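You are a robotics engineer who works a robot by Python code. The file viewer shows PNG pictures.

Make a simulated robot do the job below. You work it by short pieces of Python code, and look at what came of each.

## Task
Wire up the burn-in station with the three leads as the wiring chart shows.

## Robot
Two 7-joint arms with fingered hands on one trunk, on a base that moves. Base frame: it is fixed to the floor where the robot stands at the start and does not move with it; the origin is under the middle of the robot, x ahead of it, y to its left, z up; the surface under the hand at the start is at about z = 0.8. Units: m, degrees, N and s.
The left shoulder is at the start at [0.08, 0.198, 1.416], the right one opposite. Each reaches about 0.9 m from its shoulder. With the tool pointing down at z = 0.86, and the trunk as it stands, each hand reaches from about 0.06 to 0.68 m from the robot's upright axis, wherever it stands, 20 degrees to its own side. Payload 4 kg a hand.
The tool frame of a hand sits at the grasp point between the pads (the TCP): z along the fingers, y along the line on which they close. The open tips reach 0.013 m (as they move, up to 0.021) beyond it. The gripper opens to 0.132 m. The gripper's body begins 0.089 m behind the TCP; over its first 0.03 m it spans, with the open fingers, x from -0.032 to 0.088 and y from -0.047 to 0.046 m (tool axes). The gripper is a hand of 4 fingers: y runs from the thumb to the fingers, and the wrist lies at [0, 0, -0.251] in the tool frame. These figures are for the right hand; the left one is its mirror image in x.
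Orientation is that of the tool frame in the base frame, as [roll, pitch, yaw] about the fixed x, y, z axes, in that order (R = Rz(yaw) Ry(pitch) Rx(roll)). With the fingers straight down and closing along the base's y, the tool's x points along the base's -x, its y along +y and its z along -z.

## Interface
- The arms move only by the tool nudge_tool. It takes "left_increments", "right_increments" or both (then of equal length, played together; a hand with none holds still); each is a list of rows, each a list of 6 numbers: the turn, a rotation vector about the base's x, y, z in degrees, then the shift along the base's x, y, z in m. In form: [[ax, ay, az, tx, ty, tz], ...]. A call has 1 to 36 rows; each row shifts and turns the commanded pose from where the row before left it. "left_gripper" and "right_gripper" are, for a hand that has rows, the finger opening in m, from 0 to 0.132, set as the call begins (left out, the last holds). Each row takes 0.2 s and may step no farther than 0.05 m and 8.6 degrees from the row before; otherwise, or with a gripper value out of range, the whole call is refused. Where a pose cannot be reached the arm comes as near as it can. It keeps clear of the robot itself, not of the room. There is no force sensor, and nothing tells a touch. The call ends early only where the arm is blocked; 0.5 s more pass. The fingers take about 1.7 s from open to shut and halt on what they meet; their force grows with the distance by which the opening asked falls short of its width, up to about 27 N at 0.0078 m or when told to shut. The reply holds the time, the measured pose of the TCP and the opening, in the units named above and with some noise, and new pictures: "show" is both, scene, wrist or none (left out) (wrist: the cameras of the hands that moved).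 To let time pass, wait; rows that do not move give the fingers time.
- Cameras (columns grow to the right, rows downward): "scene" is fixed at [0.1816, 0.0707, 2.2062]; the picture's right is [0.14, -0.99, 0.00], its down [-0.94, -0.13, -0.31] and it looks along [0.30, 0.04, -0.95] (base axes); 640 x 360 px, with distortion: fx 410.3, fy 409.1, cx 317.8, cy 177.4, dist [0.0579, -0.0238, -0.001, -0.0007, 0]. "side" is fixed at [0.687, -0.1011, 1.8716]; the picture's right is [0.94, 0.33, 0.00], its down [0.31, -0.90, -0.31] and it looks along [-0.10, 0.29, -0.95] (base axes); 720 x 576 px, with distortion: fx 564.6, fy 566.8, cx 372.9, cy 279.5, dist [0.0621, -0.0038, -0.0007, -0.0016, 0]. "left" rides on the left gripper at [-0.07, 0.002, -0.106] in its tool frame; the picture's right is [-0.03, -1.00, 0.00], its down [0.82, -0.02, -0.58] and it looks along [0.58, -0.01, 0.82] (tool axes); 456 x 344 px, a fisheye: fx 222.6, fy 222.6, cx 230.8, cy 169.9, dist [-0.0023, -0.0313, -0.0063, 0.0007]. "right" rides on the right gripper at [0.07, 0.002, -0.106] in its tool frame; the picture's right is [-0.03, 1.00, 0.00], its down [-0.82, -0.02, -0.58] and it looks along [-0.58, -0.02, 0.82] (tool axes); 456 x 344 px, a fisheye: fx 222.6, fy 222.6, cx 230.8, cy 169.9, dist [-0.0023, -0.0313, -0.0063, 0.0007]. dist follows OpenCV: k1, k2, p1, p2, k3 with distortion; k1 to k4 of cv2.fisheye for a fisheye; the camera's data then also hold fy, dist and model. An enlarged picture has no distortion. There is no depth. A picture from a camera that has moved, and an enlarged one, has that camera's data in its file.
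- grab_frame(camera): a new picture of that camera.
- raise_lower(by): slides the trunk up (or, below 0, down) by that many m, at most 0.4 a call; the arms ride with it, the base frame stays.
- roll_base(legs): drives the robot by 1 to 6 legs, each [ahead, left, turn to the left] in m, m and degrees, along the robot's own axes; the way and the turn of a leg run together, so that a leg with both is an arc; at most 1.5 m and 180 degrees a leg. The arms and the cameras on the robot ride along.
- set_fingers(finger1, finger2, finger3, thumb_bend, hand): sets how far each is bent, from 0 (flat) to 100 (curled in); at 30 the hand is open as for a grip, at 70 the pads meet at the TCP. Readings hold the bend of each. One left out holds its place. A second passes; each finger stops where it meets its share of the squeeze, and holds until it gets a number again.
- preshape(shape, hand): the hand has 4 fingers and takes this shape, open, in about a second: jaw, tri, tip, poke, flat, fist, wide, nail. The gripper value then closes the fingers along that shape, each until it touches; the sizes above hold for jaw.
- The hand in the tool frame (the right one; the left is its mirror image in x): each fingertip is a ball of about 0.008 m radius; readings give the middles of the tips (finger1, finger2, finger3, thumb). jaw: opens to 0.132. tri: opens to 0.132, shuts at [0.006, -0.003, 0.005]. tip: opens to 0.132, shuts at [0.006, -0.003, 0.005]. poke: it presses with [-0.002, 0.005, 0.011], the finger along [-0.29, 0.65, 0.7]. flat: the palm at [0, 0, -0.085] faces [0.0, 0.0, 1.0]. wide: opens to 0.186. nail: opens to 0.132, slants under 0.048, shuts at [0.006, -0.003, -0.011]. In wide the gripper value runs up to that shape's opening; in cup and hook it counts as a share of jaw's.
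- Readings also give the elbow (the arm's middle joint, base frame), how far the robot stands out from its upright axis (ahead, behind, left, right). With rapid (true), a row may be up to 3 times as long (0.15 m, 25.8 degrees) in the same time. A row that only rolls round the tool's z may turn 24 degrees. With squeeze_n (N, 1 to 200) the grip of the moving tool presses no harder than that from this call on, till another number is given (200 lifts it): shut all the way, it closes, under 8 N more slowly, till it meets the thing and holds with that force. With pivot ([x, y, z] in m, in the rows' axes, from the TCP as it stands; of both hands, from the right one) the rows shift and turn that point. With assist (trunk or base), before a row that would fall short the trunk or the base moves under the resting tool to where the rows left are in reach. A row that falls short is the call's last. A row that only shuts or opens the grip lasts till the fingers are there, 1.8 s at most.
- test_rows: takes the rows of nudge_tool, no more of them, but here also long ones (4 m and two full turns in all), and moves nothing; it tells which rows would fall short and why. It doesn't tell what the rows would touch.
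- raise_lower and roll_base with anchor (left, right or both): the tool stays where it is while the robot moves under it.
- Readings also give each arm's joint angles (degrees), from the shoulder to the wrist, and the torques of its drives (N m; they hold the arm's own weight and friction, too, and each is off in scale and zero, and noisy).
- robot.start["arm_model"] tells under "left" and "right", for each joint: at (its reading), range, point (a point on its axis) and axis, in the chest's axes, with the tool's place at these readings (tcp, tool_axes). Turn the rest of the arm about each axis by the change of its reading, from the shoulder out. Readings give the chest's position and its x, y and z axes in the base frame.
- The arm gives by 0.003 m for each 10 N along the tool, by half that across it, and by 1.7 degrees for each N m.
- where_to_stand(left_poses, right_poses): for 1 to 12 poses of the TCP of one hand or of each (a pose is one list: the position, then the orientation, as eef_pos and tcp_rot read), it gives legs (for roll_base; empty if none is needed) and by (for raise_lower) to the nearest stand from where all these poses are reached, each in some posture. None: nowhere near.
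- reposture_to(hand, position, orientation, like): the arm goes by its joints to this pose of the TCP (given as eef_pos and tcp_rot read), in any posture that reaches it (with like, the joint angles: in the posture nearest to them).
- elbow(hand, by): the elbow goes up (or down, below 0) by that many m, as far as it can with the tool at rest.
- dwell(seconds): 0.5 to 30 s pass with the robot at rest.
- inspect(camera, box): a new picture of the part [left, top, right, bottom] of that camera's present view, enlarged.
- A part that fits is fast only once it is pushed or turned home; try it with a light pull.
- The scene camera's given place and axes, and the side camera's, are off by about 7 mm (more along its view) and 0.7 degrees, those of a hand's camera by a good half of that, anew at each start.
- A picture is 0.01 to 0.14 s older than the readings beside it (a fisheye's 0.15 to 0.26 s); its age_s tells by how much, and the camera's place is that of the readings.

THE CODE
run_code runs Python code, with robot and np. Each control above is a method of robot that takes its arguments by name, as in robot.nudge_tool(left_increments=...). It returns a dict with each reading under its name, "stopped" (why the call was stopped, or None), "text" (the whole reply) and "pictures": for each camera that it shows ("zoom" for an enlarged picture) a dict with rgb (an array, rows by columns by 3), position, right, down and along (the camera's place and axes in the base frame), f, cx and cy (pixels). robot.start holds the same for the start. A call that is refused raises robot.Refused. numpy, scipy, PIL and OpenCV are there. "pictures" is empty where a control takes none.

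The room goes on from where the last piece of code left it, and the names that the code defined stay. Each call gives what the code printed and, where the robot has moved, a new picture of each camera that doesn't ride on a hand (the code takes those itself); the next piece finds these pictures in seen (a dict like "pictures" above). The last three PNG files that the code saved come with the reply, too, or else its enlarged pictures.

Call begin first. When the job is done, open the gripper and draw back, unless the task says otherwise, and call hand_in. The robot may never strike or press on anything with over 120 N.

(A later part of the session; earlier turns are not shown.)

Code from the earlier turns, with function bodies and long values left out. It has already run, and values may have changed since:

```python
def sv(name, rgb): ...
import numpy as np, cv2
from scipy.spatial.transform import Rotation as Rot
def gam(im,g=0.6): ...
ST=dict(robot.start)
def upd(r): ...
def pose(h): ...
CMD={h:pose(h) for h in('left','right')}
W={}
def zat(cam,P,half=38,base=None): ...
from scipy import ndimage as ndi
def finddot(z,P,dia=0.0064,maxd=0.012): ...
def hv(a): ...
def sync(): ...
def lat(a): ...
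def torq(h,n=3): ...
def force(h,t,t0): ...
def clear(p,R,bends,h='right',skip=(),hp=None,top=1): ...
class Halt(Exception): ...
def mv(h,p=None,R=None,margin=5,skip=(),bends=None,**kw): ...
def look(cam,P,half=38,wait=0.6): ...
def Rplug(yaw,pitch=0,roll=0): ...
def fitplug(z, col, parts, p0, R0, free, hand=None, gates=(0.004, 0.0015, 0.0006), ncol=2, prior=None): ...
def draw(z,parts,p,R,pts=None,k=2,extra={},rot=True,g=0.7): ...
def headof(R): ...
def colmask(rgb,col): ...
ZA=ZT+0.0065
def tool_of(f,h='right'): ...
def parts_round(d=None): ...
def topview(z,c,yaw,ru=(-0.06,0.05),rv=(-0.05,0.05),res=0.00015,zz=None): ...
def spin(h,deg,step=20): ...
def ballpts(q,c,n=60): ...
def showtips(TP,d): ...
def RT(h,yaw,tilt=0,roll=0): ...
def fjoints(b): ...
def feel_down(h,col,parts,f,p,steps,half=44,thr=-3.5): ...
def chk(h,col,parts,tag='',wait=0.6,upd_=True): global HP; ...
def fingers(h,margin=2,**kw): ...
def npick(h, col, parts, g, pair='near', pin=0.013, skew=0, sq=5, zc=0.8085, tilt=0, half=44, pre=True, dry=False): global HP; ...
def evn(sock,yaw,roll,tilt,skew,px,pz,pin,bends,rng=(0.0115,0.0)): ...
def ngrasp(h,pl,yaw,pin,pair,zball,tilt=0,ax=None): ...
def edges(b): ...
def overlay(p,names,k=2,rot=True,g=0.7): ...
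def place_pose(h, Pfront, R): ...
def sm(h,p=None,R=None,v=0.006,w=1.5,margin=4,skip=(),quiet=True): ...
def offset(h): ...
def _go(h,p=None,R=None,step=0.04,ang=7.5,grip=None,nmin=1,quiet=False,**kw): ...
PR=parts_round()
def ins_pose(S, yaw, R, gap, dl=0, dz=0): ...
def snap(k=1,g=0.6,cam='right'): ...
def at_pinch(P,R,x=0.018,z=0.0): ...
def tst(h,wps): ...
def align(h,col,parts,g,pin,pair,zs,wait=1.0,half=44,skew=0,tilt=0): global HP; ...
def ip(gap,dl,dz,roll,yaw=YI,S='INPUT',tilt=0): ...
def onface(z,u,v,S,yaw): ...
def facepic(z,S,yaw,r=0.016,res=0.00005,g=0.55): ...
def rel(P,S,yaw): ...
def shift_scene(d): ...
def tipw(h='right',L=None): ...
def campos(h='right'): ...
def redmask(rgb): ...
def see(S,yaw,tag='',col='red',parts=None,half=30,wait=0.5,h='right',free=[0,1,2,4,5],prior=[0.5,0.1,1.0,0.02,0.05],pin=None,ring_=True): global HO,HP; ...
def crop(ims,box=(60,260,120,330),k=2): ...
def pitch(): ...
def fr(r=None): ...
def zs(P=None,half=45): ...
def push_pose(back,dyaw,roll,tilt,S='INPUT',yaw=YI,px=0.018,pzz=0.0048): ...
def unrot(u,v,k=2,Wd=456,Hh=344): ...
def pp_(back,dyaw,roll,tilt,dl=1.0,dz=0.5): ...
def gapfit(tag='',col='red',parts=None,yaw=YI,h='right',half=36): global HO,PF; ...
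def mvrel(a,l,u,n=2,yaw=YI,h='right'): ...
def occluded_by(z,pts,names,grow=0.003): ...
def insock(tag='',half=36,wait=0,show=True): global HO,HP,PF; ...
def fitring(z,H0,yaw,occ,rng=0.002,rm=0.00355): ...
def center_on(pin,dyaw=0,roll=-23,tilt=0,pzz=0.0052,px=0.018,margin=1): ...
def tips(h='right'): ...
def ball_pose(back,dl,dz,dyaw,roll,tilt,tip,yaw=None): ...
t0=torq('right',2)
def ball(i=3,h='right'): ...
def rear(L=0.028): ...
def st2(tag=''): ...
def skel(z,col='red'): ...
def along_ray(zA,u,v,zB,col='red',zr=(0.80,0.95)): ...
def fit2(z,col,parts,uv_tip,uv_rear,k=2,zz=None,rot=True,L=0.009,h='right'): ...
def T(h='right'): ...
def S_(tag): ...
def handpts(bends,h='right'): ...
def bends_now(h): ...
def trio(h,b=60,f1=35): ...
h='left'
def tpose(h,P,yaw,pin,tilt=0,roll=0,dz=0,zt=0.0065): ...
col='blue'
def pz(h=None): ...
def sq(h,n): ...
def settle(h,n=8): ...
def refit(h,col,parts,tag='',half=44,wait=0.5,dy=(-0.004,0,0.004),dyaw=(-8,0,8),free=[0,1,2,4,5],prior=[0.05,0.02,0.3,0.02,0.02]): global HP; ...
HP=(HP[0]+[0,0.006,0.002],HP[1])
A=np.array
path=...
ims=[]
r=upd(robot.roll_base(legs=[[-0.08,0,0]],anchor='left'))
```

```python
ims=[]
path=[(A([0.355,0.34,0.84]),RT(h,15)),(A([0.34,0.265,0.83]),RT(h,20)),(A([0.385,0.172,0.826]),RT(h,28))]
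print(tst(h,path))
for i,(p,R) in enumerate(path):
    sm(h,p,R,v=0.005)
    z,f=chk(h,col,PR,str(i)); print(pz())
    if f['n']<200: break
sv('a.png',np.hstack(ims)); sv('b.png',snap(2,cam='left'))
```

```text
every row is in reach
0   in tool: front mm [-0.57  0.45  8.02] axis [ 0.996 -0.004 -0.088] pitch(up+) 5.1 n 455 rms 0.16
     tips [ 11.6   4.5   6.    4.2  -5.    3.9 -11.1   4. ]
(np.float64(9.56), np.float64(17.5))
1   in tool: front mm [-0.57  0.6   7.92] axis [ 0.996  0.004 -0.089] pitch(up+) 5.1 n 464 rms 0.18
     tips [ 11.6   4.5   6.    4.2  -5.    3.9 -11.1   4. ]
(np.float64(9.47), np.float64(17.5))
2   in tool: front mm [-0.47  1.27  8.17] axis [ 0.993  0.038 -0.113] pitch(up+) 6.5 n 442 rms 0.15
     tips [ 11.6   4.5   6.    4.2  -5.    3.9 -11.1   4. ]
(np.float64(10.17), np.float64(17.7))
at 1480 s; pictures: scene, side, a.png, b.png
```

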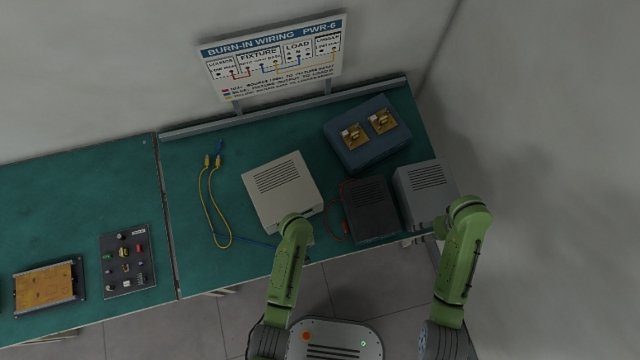

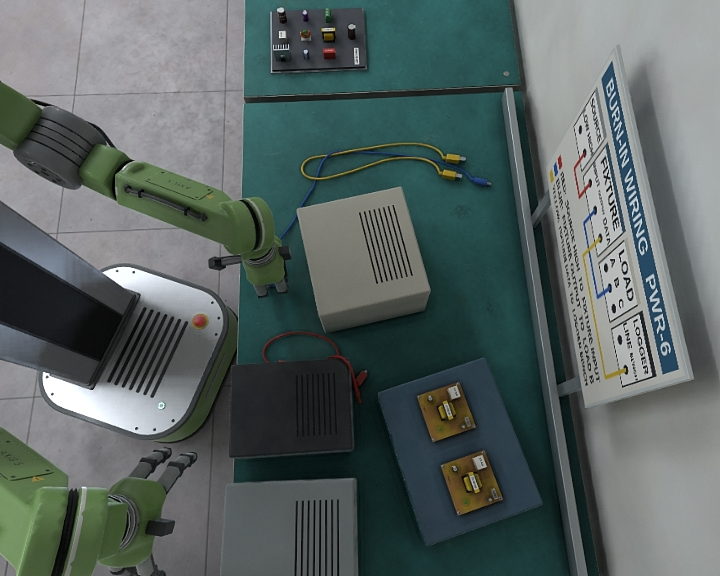

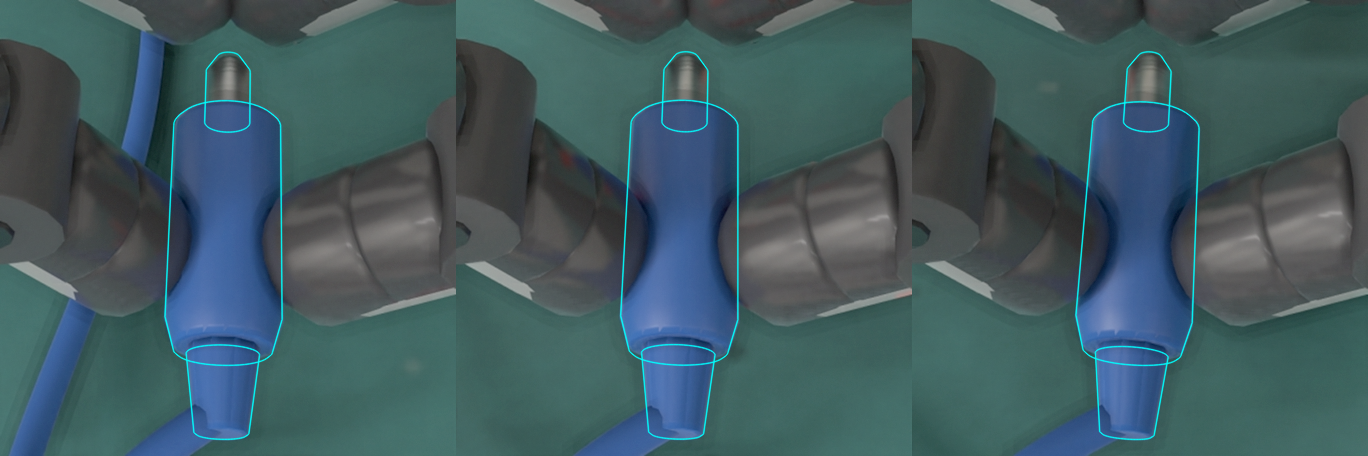

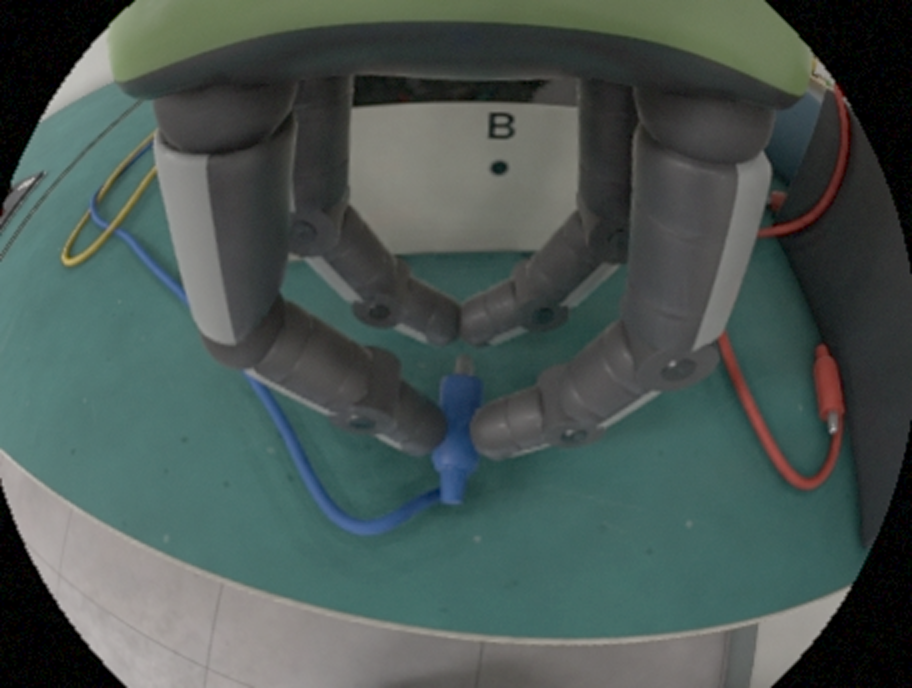

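```python
ims=[]
sm(h,[0.388,0.174,0.8155],v=0.002,margin=-3); z,f=chk(h,col,PR,'down'); print(pz())
upd(robot.nudge_tool(left_increments=[[0]*6],left_gripper=0.016,squeeze_n=6)); z,f=chk(h,col,PR,'cradle',1.0)
upd(robot.nudge_tool(left_increments=[[0]*6],left_gripper=0.024)); z,f=chk(h,col,PR,'open',1.0)
sm(h,CMD[h][0]+[0,0,0.035],v=0.005,margin=-3)
z=look(h,f['p']-f['R'][:,0]*0.025,60); g=fitplug(z,col,PR,np.r_[f['p'][:2],ZA],Rplug(headof(f['R'])[0]),[0,1,5],hand=h); print(g['p'],headof(g['R']),g['n'],g['rms'])
sv('a.png',np.hstack(ims)); sv('b.png',draw(z,PR,g['p'],g['R'],k=1))
```

```text
down   in tool: front mm [-0.28  1.52 16.52] axis [ 0.984  0.167 -0.063] pitch(up+) 3.6 n 325 rms 0.14
     tips [ 6.4  4.9  6.3  5.8 -6.3  5.3 -6.7  5.6]
(np.float64(17.66), np.float64(18.0))
cradle   in tool: front mm [-0.54  3.59 10.1 ] axis [ 0.968  0.249 -0.042] pitch(up+) 2.4 n 485 rms 0.09
     tips [ 16.4   5.8  16.4   5.3 -16.5   4.8 -15.6   4.9]
open   in tool: front mm [-0.52  3.6  10.19] axis [ 0.967  0.249 -0.043] pitch(up+) 2.5 n 542 rms 0.08
     tips [ 19.9   5.2  20.1   4.4 -20.2   5.1 -19.9   5. ]
[0.3883 0.1696 0.8068] (np.float64(13.815248359270797), np.float64(0.0)) 297 0.1303794008019419
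at 1491 s; pictures: scene, side, a.png, b.png
```

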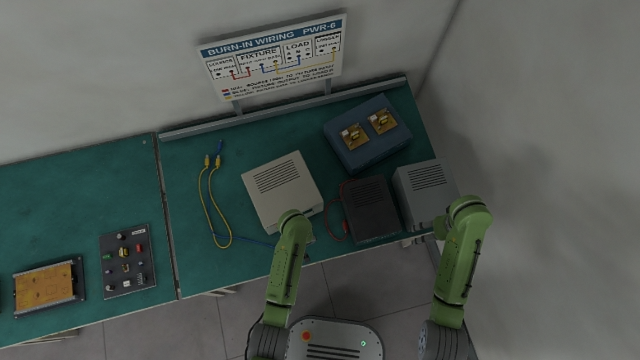

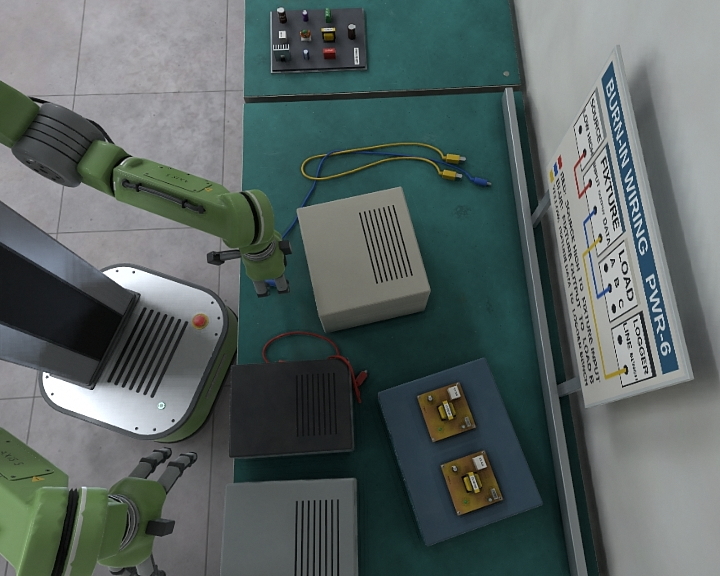

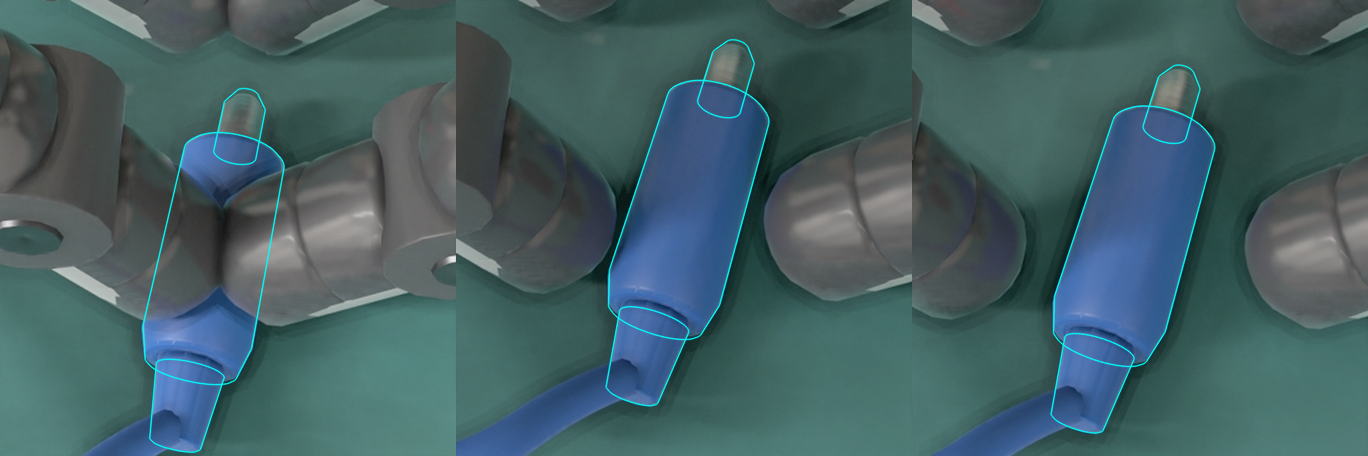

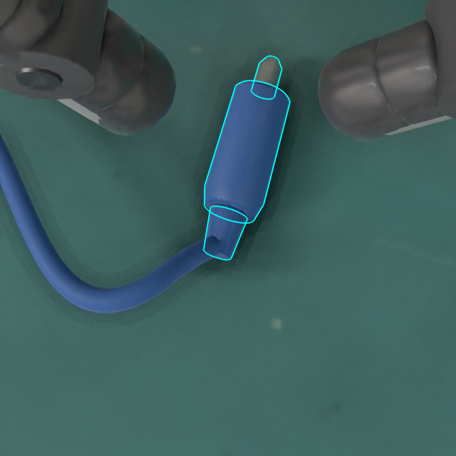

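```python
ims=[]; yw=headof(g['R'])[0]
p,R=ngrasp(h,g['p'],yw,0.033,'far',0.87); mv(h,p,R,quiet=True)
sq(h,27); upd(robot.preshape(shape='nail',hand=h)); upd(robot.nudge_tool(left_increments=[[0]*6],left_gripper=0.020)); print(settle(h))
z,fa=npick(h,col,PR,g,'far',0.033,dry=True); print(pz()); ims.append(draw(z,PR,fa['p'],fa['R'],k=1))
upd(robot.nudge_tool(left_increments=[[0]*6],left_gripper=0.0,squeeze_n=6)); settle(h); z,f=refit(h,col,PR,'shut',dyaw=(-15,0,15))
sv('a.png',np.hstack(ims))
```

```text
[[-17.3, 18.3, -10.5], [18.5, 17.8, -10.4], [18.9, -17.7, -11.2], [-18.7, -18.5, -10.9]]
  in tool: front mm [51.51  0.48 10.7 ] axis [ 1.     0.003 -0.   ] pitch(up+) 0.0 n 397 rms 0.11
  in tool: front mm [50.54 -0.8  -3.3 ] axis [ 1.     0.003 -0.   ] pitch(up+) 0.0 n 409 rms 0.10
1.5 [-0.4  0.5 -0.2] meas z 0.8 plug in tool [51.72 -0.81 -7.16] tips z [-0.0105 -0.0104 -0.0112 -0.0109]
0.3 [-0.5  0.4  0.1] meas z 0.7974 plug in tool [51.88 -1.65 -8.67] tips z [-0.0105 -0.0104 -0.0112 -0.0109]
-0.9 [-0.5  0.4  0.3] meas z 0.7979 plug in tool [50.91 -1.15 -9.33] tips z [-0.0105 -0.0104 -0.0112 -0.0109]
-2.1 [-1.5 -0.1 -0.2] meas z 0.7975 plug in tool [51.17 -1.37 -9.59] tips z [-0.0105 -0.0104 -0.0112 -0.0109]
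-3.3 [-1.  -0.6 -2.4] meas z 0.7965 plug in tool [51.15 -1.52 -9.85] tips z [-0.0105 -0.0104 -0.0112 -0.0109]
(np.float64(-9.85), np.float64(33.2))
shut  in tool: front mm [52.16  0.19 -9.13] axis [ 1.    -0.017 -0.025] pitch(up+) 1.4 n 238 rms 0.07
     pz (np.float64(-8.28), np.float64(34.2)) tips [[17.1, 10.1, -11.2], [18.4, -10.3, -11.7]]
at 1511 s; pictures: scene, side, a.png
```

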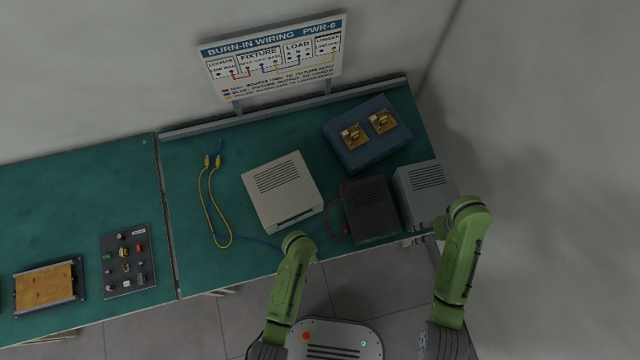

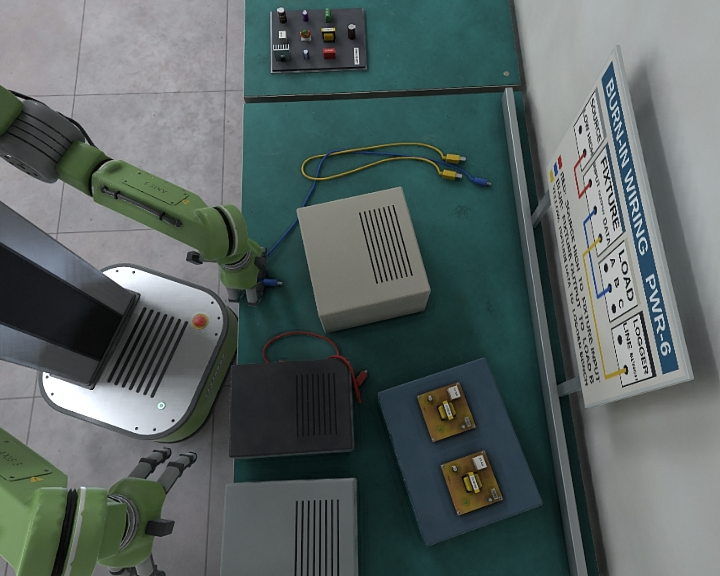

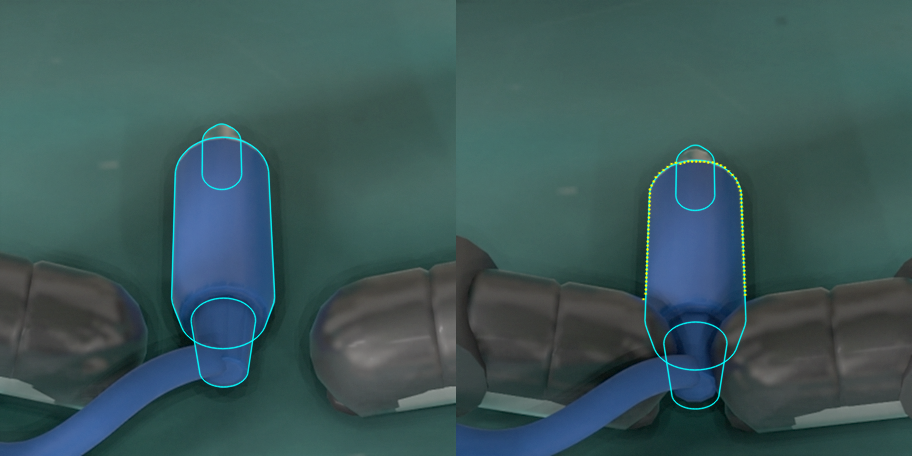

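```python
ims=[]
sm(h,CMD[h][0]+[0,0,0.008],v=0.002,margin=-8); z,f=refit(h,col,PR,'up1',dy=(0,),dyaw=(0,))
sm(h,CMD[h][0]+[0,0,0.015],v=0.003,margin=-8); z,f=refit(h,col,PR,'up2',dy=(0,),dyaw=(0,))
sv('a.png',np.hstack(ims)); 
zs_=zat('side',f['p'],30); sv('b.png',gam(zs_['rgb'],0.7))
```

```text
up1  in tool: front mm [51.95  0.05 -8.07] axis [ 1.    -0.022  0.   ] pitch(up+) -0.0 n 228 rms 0.06
     pz (np.float64(-8.07), np.float64(34.0)) tips [[17.1, 10.1, -11.2], [18.4, -10.3, -11.7]]
up2  in tool: front mm [52.57  0.02 -7.39] axis [ 1.    -0.021  0.013] pitch(up+) -0.7 n 226 rms 0.07
     pz (np.float64(-7.84), np.float64(34.6)) tips [[17.1, 10.1, -11.2], [18.4, -10.3, -11.7]]
at 1519 s; pictures: scene, side, a.png, b.png
```

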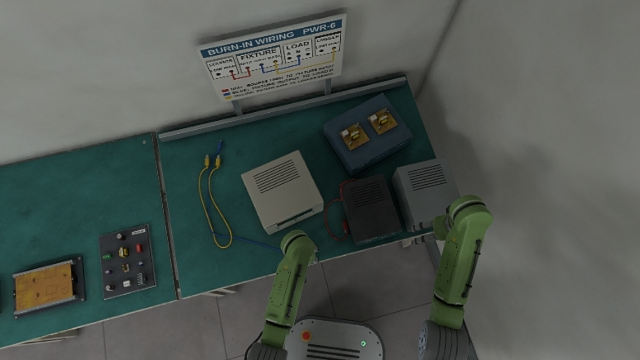

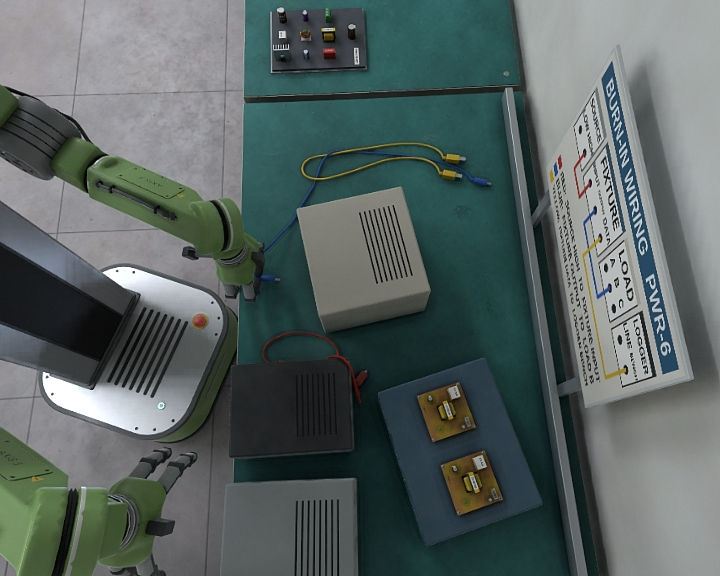

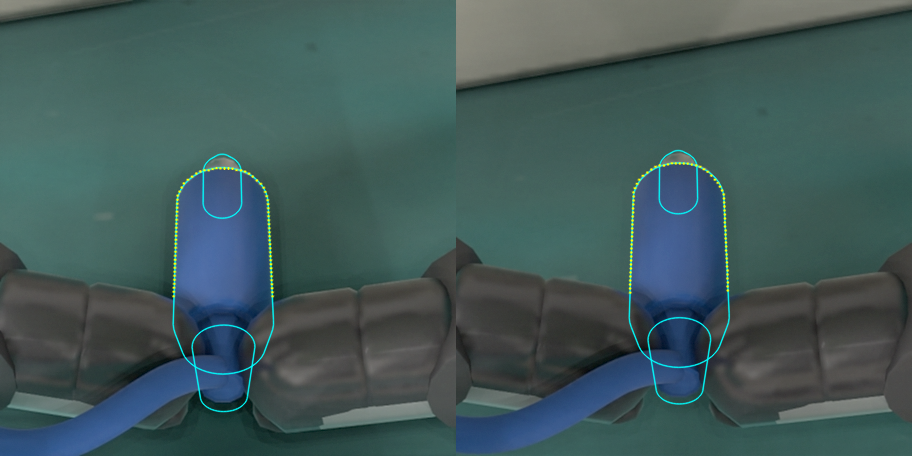

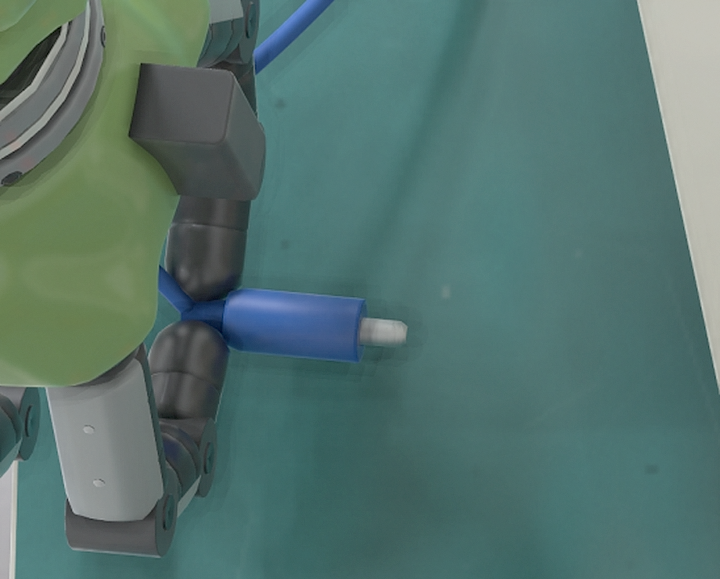

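```python
ims=[]; YB=32.3
R=RT(h,YB); p=ins_pose(W['B'],YB,R,0.034); print(p,tst(h,[(p,R),(p+hv(YB)*0.034,R)]),clear(p+hv(YB)*0.034,R,bends_now(h),h))
sm(h,[CMD[h][0][0],CMD[h][0][1],p[2]],v=0.003); sm(h,p,R,v=0.003,w=1.0)
z,f=refit(h,col,PR,'pre',dy=(0,),dyaw=(0,))
z2=look(h,W['B']-hv(YB)*0.02,50,0); sv('a.png',draw(z2,PR,f['p'],f['R'],extra={'B':W['B']}))
```

```text
[0.3849 0.1506 0.8381] every row is in reach (12.1, 'load', 'blk')
pre  in tool: front mm [54.62  0.03 -5.04] axis [ 0.994 -0.017  0.111] pitch(up+) -6.4 n 223 rms 0.07
     pz (np.float64(-9.13), np.float64(36.9)) tips [[17.1, 10.1, -11.2], [18.5, -10.2, -11.5]]
at 1528 s; pictures: scene, side, a.png
```

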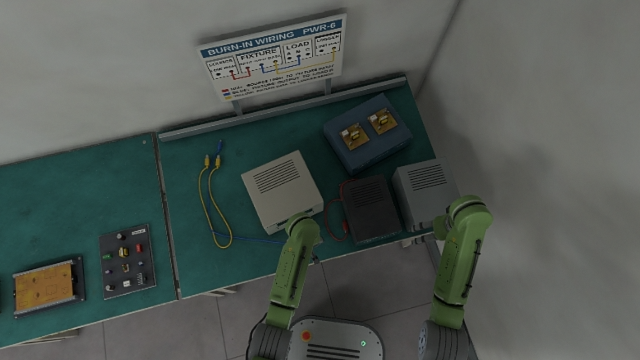

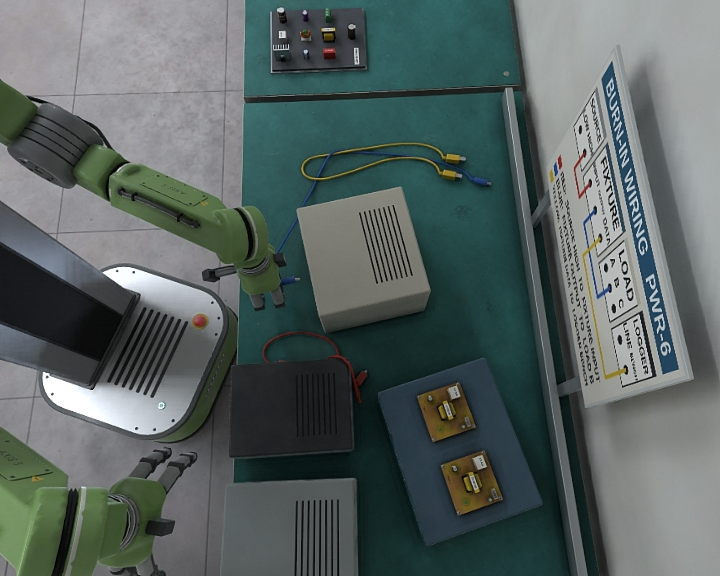

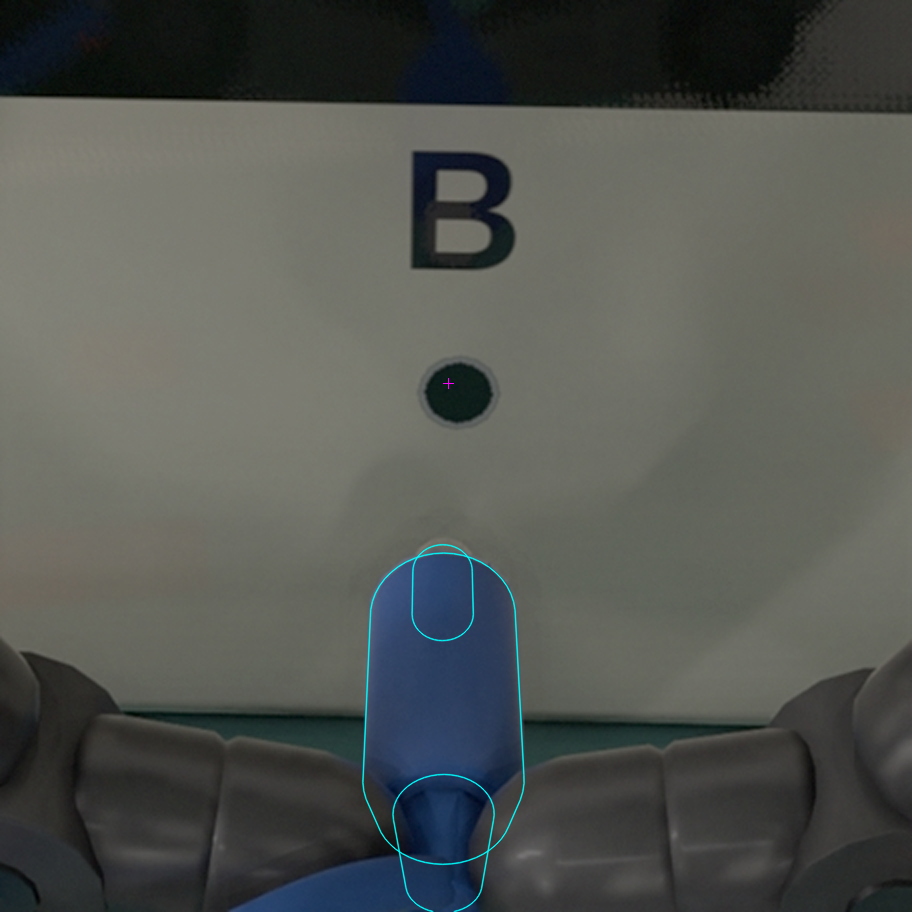

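```python
G=dict(h='left',col='blue',parts=PR,pin=0.0343,P=np.array([0.018,0,-0.0083]),yaw=YB,H=W['B'].copy(),L=0.009)
def pfit(z=None,prior=(0.6,0.15,1.2,0.01,0.03),tag='',half=40,wait=0.5,hole=False,show=True):
    global HP
    h=G['h']; p,R=CMD[h]
    if z is None: z=look(h,tipw(h,-0.010),half,wait)
    parts=[q+[G['pin'],0,0] for q in G['parts']]; best=None
    for dp in (0,-6,6):
        RR=R@HP[1]@Rot.from_euler('y',dp,degrees=True).as_matrix()
        try: f=fitplug(z,G['col'],parts,p+R@G['P'],RR,[0,1,2,4,5],hand=h,gates=(0.003,0.001,0.0004),prior=list(prior),ncol=1)
        except Exception as e: continue
        sc=f['n']*(1-min(f['rms'],0.4)/0.5)
        if best is None or sc>best[0]*1.03: best=(sc,f)
    f=best[1]; f['p']=f['p']+f['R'][:,0]*G['pin']; HP=tool_of(f,h); s=''
    if hole:
        d=finddot(z,G['H'],0.0064,0.004)
        if d: G['H']=onface(z,d[1],d[2],G['H'],G['yaw']); s='hole %s dia %.2f'%(rel(G['H'],W[hole],G['yaw']),d[3])
    a=f['R'][:,0]
    print(tag,'tip',rel(tipw(h,G['L']),G['H'],G['yaw']),'pitch %.1f dyaw %.1f'%(np.degrees(np.arcsin(a[2])),np.degrees(np.arctan2(a[1],a[0]))-G['yaw']),'slip',np.round(f['x'][:3],2),'n',f['n'],'%.2f'%f['rms'],s)
    if show: ims.append(draw(z,G['parts'],f['p'],f['R'],None,k=1,extra={'h':G['H']},g=0.6))
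    return z,f
def tipto(a,l,u,R=None,v=0.002):
    h=G['h']; p,R0=CMD[h]; R=R0 if R is None else R
    Tg=G['H']+(hv(G['yaw'])*a+lat(G['yaw'])*l+np.array([0,0,u]))*0.001
    sm(h,Tg-R@(HP[0]+HP[1][:,0]*G['L']),R,v=v,w=1.0,margin=1)
ims=[]
pfit(z2,tag='far',hole='B')
tipto(-10,0,-4); z,f=pfit(hole='B',tag='near')
zs_=zat('side',f['p'],25); sv('b.png',gam(zs_['rgb'],0.7)); sv('a.png',np.hstack(ims))
```

```text
far tip [-22.52  -1.22  -2.44] pitch -5.4 dyaw 1.0 slip [ 2.95 -0.62  0.01] n 182 0.08 hole [-0.    1.05 -1.02] dia 6.69
near tip [-10.    -0.56  -4.48] pitch -6.2 dyaw 1.6 slip [ 3.01 -0.81 -0.  ] n 242 0.04 hole [-0.    1.34 -1.13] dia 6.69
at 1531 s; pictures: scene, side, b.png, a.png
```

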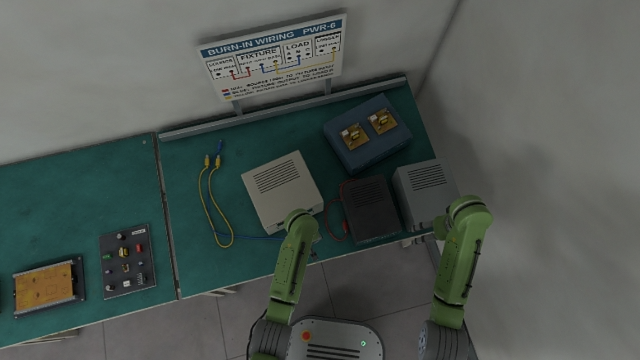

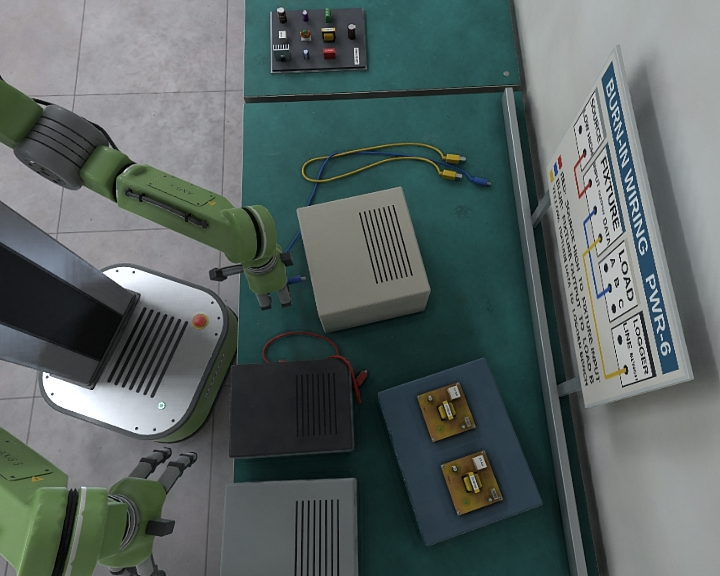

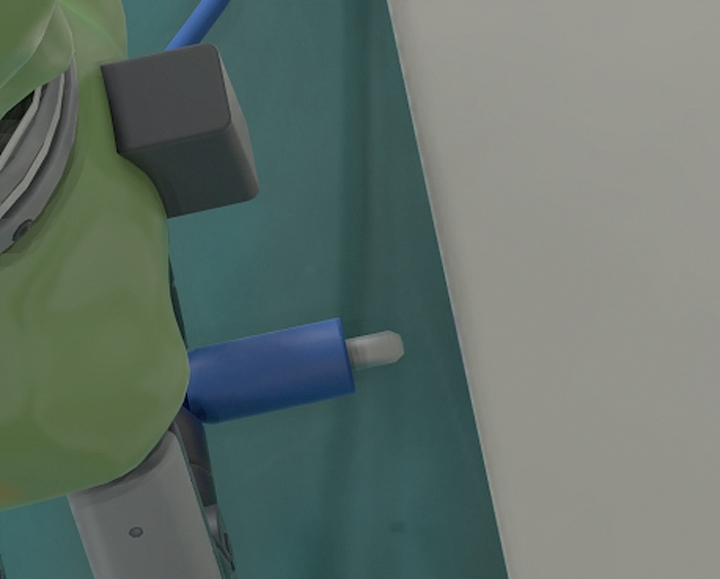

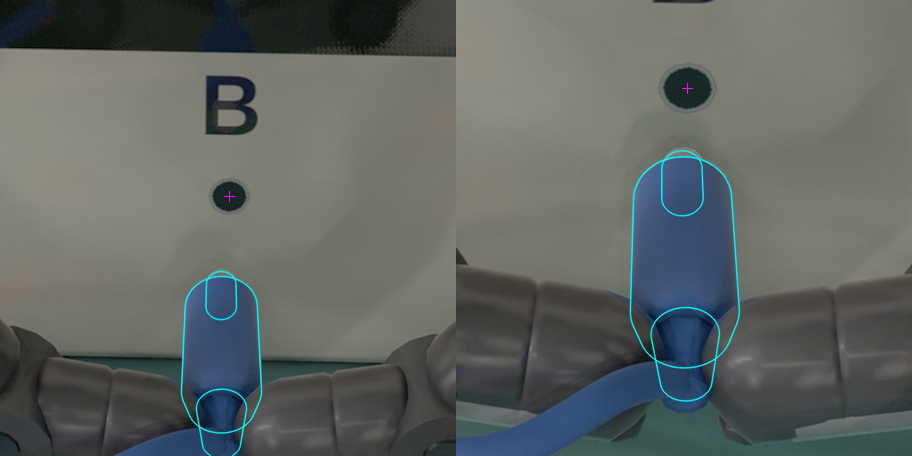

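```python
PRI=(3.0,0.15,2.0,0.01,0.03); G['pin']=0.035
def F_(): return rel(force(G['h'],ST[G['h']+'_joint torques'],t0)/1000,0,G['yaw'])
def step(a,l,u,n=2,fit=True,show=True,hole=False):
    h=G['h']; p,R=CMD[h]; _go(h,p+(hv(G['yaw'])*a+lat(G['yaw'])*l+np.array([0,0,u]))*0.001,R,quiet=True,nmin=n); upd(robot.dwell(seconds=0.5))
    print((a,l,u),'F',F_(),'tips',[t[1:] for t in (T(h)[1:3] if G['P'][0]*(1 if h=='left' else -1)>0 else T(h)[::3])],end=' ')
    if fit: return pfit(prior=PRI,wait=0,show=show,hole=hole)
    print()
ims=[]; z,f=pfit(z,prior=PRI,show=False)
tipto(-6,0,3.9); z,f=pfit(prior=PRI,tag='ray')
tipto(-4,0,2.5); z,f=pfit(prior=PRI,tag='ray',show=False); t0=torq(h,2)
for i in range(4): step(1.5,0,-1.05,show=i>1)
sv('a.png',np.hstack(ims))
```

```text
tip [-10.02  -0.56  -4.45] pitch -6.1 dyaw 1.6 slip [ 2.29 -0.84 -0.  ] n 242 0.04 
ray tip [-5.95 -0.05  3.84] pitch -6.2 dyaw 1.7 slip [ 2.34 -0.92  0.01] n 242 0.06 
ray tip [-3.87 -0.03  2.3 ] pitch -6.4 dyaw 1.8 slip [ 2.49 -0.93  0.01] n 240 0.06 
(1.5, 0, -1.05) F [ 0.24  0.01 -0.15] tips [[10.1, -11.2], [-9.4, -11.6]]  tip [-2.3  -0.05  0.94] pitch -6.8 dyaw 1.8 slip [ 2.59 -0.91  0.  ] n 238 0.06 
(1.5, 0, -1.05) F [-0.14 -0.11  0.46] tips [[10.1, -11.2], [-9.4, -11.6]]  tip [-0.74 -0.07 -0.24] pitch -6.9 dyaw 1.8 slip [ 2.67 -0.91  0.  ] n 237 0.08 
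(1.5, 0, -1.05) F [ 0.1  -0.34  0.13] tips [[10.1, -11.2], [-9.4, -11.6]]  tip [ 0.69 -0.02 -1.11] pitch -6.7 dyaw 1.6 slip [ 2.57 -0.85 -0.  ] n 237 0.09 
(1.5, 0, -1.05) F [ 0.79  0.06 -0.22] tips [[10.1, -11.2], [-9.4, -11.6]]  tip [-0.14  0.17  0.4 ] pitch -3.7 dyaw 1.3 slip [ 0.02 -0.71 -0.02] n 239 0.11
at 1541 s; pictures: scene, side, a.png
```

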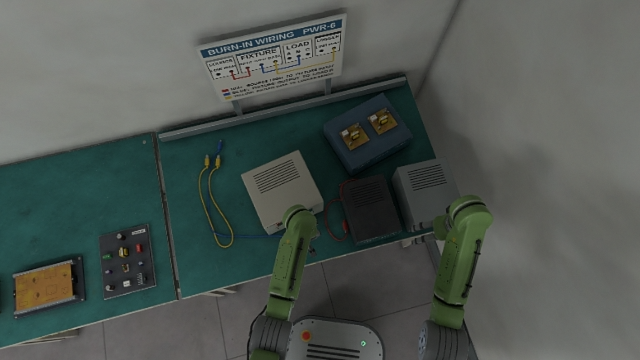

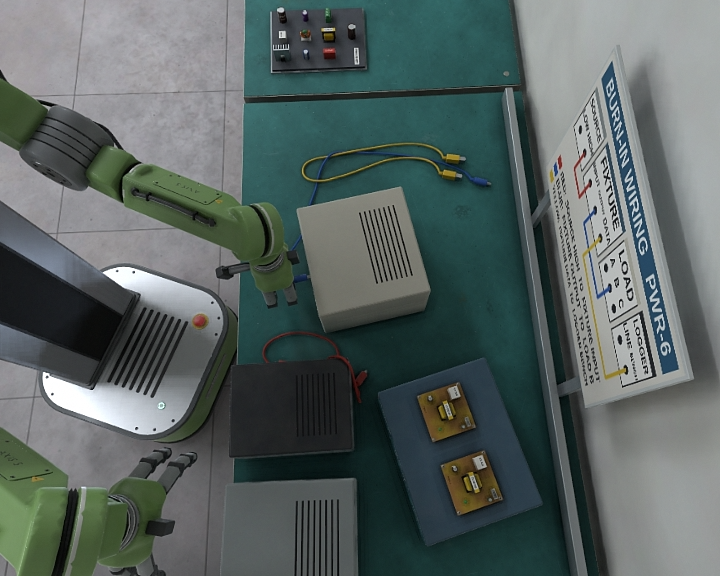

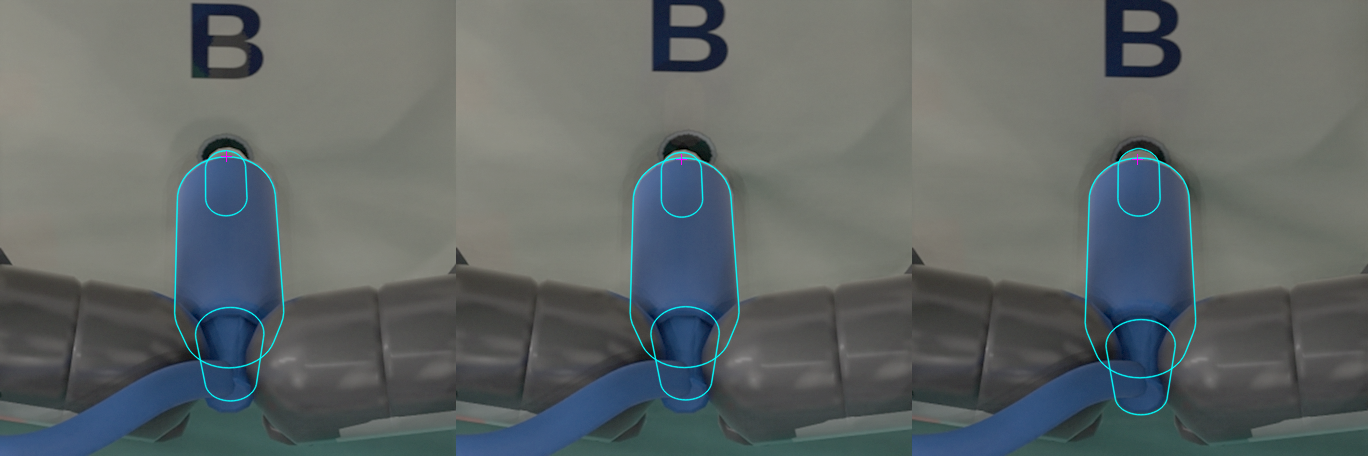

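```python
ims=[]
step(1.0,0.4,-1.0); step(1.0,0.3,-0.8,show=False)
for i in range(4):
    step(1.0,0,0,show=i%2==1)
    if F_()[0]>6: break
sv('a.png',np.hstack(ims))
```

```text
(1.0, 0.4, -1.0) F [ 1.54  0.58 -0.98] tips [[10.1, -11.2], [-9.4, -11.6]]  tip [ 2.11  0.14 -0.43] pitch -0.5 dyaw 1.9 slip [ 1.1  -0.75 -2.34] n 246 0.09 
(1.0, 0.3, -0.8) F [ 2.59  0.85 -1.01] tips [[10.1, -11.2], [-9.4, -11.6]]  tip [ 1.77 -0.77  1.42] pitch 3.6 dyaw 3.7 slip [ 0.02 -0.87 -2.82] n 251 0.09 
(1.0, 0, 0) F [ 5.43  1.45 -2.05] tips [[10.1, -11.2], [-9.4, -11.6]]  tip [ 3.05 -0.22  1.01] pitch 3.1 dyaw 2.9 slip [ 0.01 -0.8  -2.82] n 249 0.07 
(1.0, 0, 0) F [ 6.4   1.68 -2.81] tips [[10.1, -11.2], [-9.4, -11.6]]  tip [4.06 0.02 0.34] pitch 2.1 dyaw 2.6 slip [ 0.02 -0.85 -2.76] n 249 0.08
at 1546 s; pictures: scene, side, a.png
```

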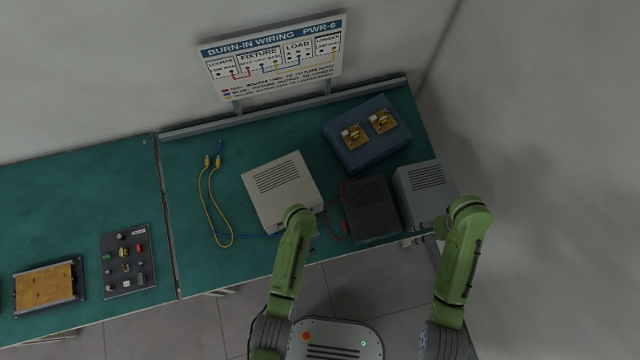

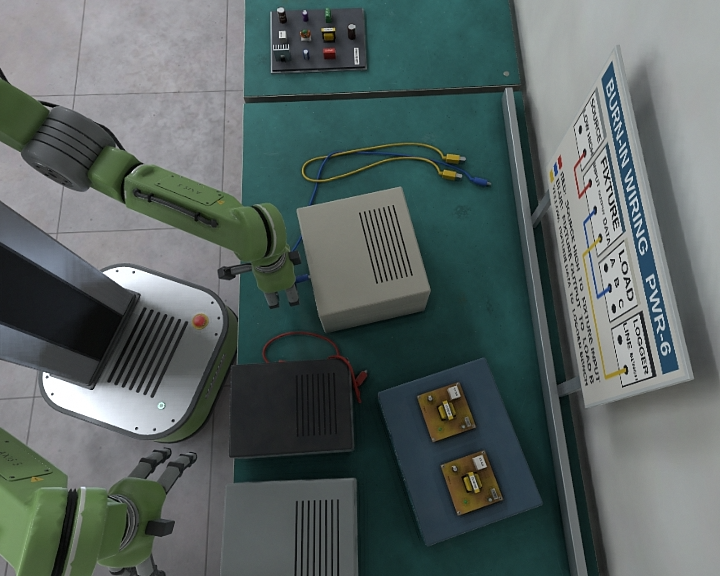

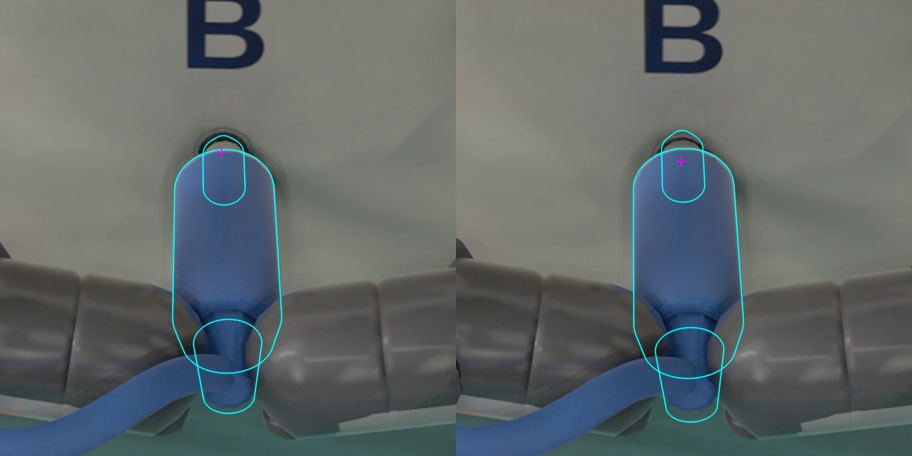

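```python
ims=[]
for i in range(6):
    step(1.0,0,0,show=i%2==1); print('     meas',rel(pose(h)[0],G['H'],YB),'cmd',rel(CMD[h][0],G['H'],YB))
    if F_()[0]>12.5 or T(h)[1][1]-T(h)[2][1]>24: break
pfit(prior=PRI,wait=0)
sv('a.png',np.hstack(ims[-3:]))
```

```text
(1.0, 0, 0) F [ 7.64  1.57 -2.71] tips [[10.1, -11.2], [-9.4, -11.6]]  tip [ 4.88 -0.33 -0.27] pitch -2.3 dyaw 2.8 slip [ 0.01 -0.68 -0.02] n 247 0.08 
     meas [-58.9    2.35  -6.07] cmd [-57.07   1.17  -6.82]
(1.0, 0, 0) F [10.81  2.27 -4.05] tips [[10.0, -11.7], [-9.4, -11.6]]  tip [ 5.87  0.11 -0.92] pitch -3.1 dyaw 2.1 slip [ 0.01 -0.54 -0.03] n 241 0.08 
     meas [-58.27   1.92  -7.37] cmd [-56.07   1.17  -6.82]
(1.0, 0, 0) F [10.59  2.45 -3.52] tips [[10.0, -11.7], [-9.4, -11.6]]  tip [ 6.88 -0.15 -0.22] pitch -2.2 dyaw 2.5 slip [ 0.01 -0.6  -0.02] n 252 0.08 
     meas [-58.59   2.79  -6.67] cmd [-55.07   1.17  -6.82]
(1.0, 0, 0) F [11.79  2.76 -4.18] tips [[10.0, -11.7], [-9.4, -11.6]]  tip [ 7.9   0.81 -0.22] pitch -2.2 dyaw 1.1 slip [-0.   -0.51 -0.01] n 247 0.08 
     meas [-57.43   2.46  -8.07] cmd [-54.07   1.17  -6.82]
(1.0, 0, 0) F [13.93  3.21 -4.57] tips [[10.0, -11.7], [-9.4, -11.6]]  tip [ 8.9  0.5 -0. ] pitch -1.9 dyaw 1.5 slip [ 0.   -0.48 -0.03] n 247 0.07 
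     meas [-57.34   2.87  -8.37] cmd [-53.07   1.17  -6.82]
 tip [ 8.9  0.5 -0. ] pitch -1.9 dyaw 1.5 slip [ 0.   -0.48 -0.03] n 248 0.07
at 1551 s; pictures: scene, side, a.png
```

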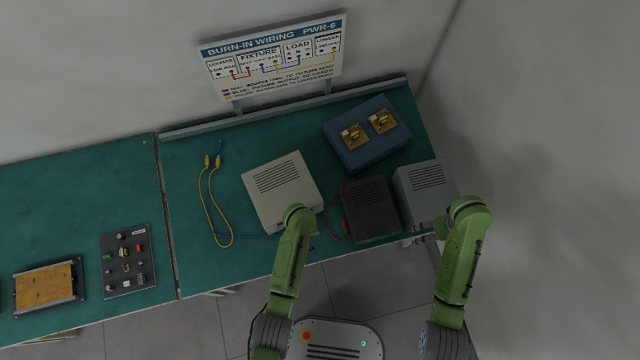

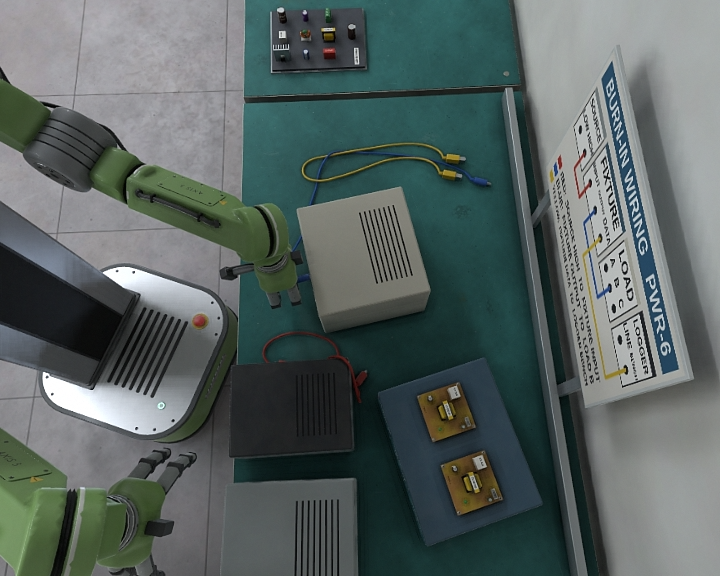

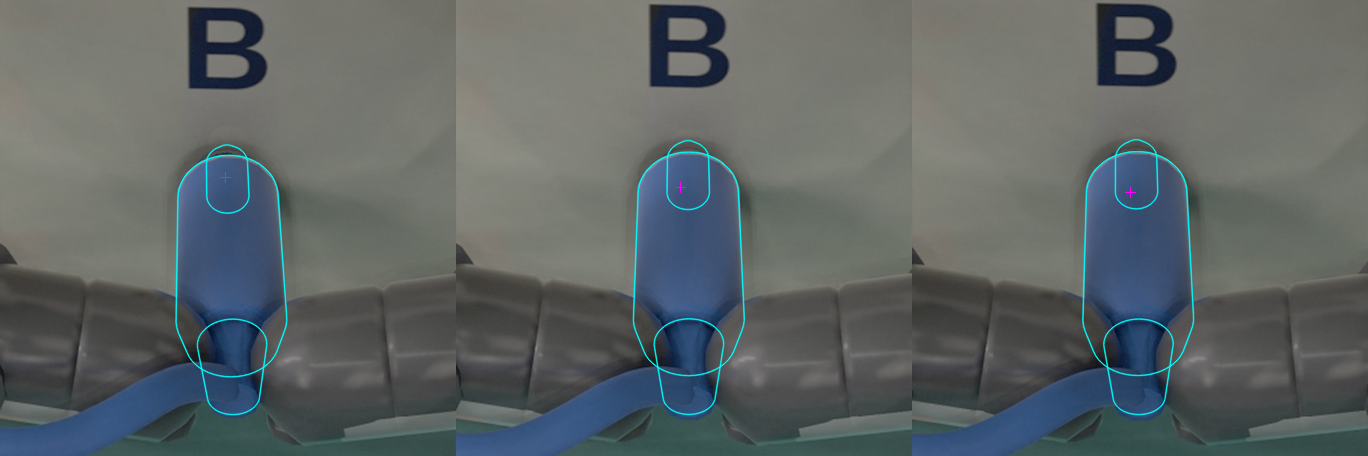

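```python
def prog(z):
    # pixel rows of the letter's lower edge and of the body's front edge, in mm on the face
    a=cv2.GaussianBlur(np.asarray(z['rgb']).astype(np.float32),(0,0),0.7)[::-1,::-1]; m=colmask(z['rgb'],'blue')[::-1,::-1]>1
    lab,n=ndi.label(m); k=np.argmax(np.bincount(lab.ravel())[1:])+1; yy,xx=np.nonzero(lab==k); y0=yy.min(); xc=int(xx[yy<y0+12].mean())
    gcol=a[:y0-25,xc-20:xc+5].mean((1,2)); d=np.diff(gcol); yl=int(np.where(d>0.6*d.max())[0].max())
    return y0-yl,xc
def meas(n=3):
    E=[];Er=[]
    for i in range(n):
        upd(robot.dwell(seconds=0.5)); pm,Rm=pose(G['h']); E.append(rel(pm,G['H'],G['yaw'])); Er.append(Rot.from_matrix(Rm@CMD[G['h']][1].T).as_rotvec(degrees=True))
    return np.round(np.mean(E,0),1),np.round(rel(np.mean(Er,0)/1000,0,G['yaw']),2)
ims=[]; print(meas())
for s in [(0,-1.2,0.3),(0,-0.8,0),(1,0,0),(1,-0.3,0.2),(1,-0.3,0.2)]:
    z,f=step(*s); print('     ',meas(1),'prog',prog(z))
    if F_()[0]>19 or T(h)[1][1]-T(h)[2][1]>24: break
sv('a.png',np.hstack(ims[-3:]))
```

```text
(array([-57.3,   2.9,  -8.4]), array([0. , 0.1, 0.2]))
(0, -1.2, 0.3) F [12.64  2.47 -4.27] tips [[10.0, -11.7], [-9.4, -11.6]]  tip [8.91 0.07 0.35] pitch -1.8 dyaw 0.5 slip [-0.01 -0.47 -0.01] n 248 0.08 
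      (array([-57.2,   2. ,  -8.5]), array([0. , 0.1, 0.1])) prog (np.int64(66), 227)
(0, -0.8, 0) F [12.93  1.68 -4.15] tips [[10.0, -11.7], [-8.8, -13.0]]  tip [ 8.86  0.12 -0.42] pitch -2.9 dyaw -0.6 slip [-0.01 -0.47 -0.  ] n 240 0.08 
      (array([-56.9,   1.4,  -6.4]), array([-0. ,  0.1, -0. ])) prog (np.int64(63), 226)
(1, 0, 0) F [16.31  2.69 -5.51] tips [[10.0, -11.7], [-8.8, -13.0]]  tip [9.88 0.15 0.16] pitch -2.1 dyaw -0.7 slip [-0.01 -0.47 -0.01] n 245 0.08 
      (array([-56. ,   0.2,  -8.2]), array([-0. ,  0.1, -0. ])) prog (np.int64(66), 226)
(1, -0.3, 0.2) F [16.89  2.12 -5.18] tips [[10.0, -11.7], [-8.8, -13.0]]  tip [10.88  0.48  0.65] pitch -1.7 dyaw -1.5 slip [-0.01 -0.48 -0.01] n 247 0.07 
      (array([-56.5,   0.1,  -7.6]), array([ 0.1,  0. , -0.1])) prog (np.int64(65), 230)
(1, -0.3, 0.2) F [14.45  2.16 -4.84] tips [[9.8, -10.8], [-8.8, -13.0]]  tip [11.85  0.14  0.62] pitch -2.0 dyaw -1.4 slip [-0.02 -0.52 -0.01] n 244 0.06 
      (array([-54. ,   0.5,  -7.9]), array([ 0.1,  0. , -0.1])) prog (np.int64(52), 223)
at 1561 s; pictures: scene, side, a.png
```

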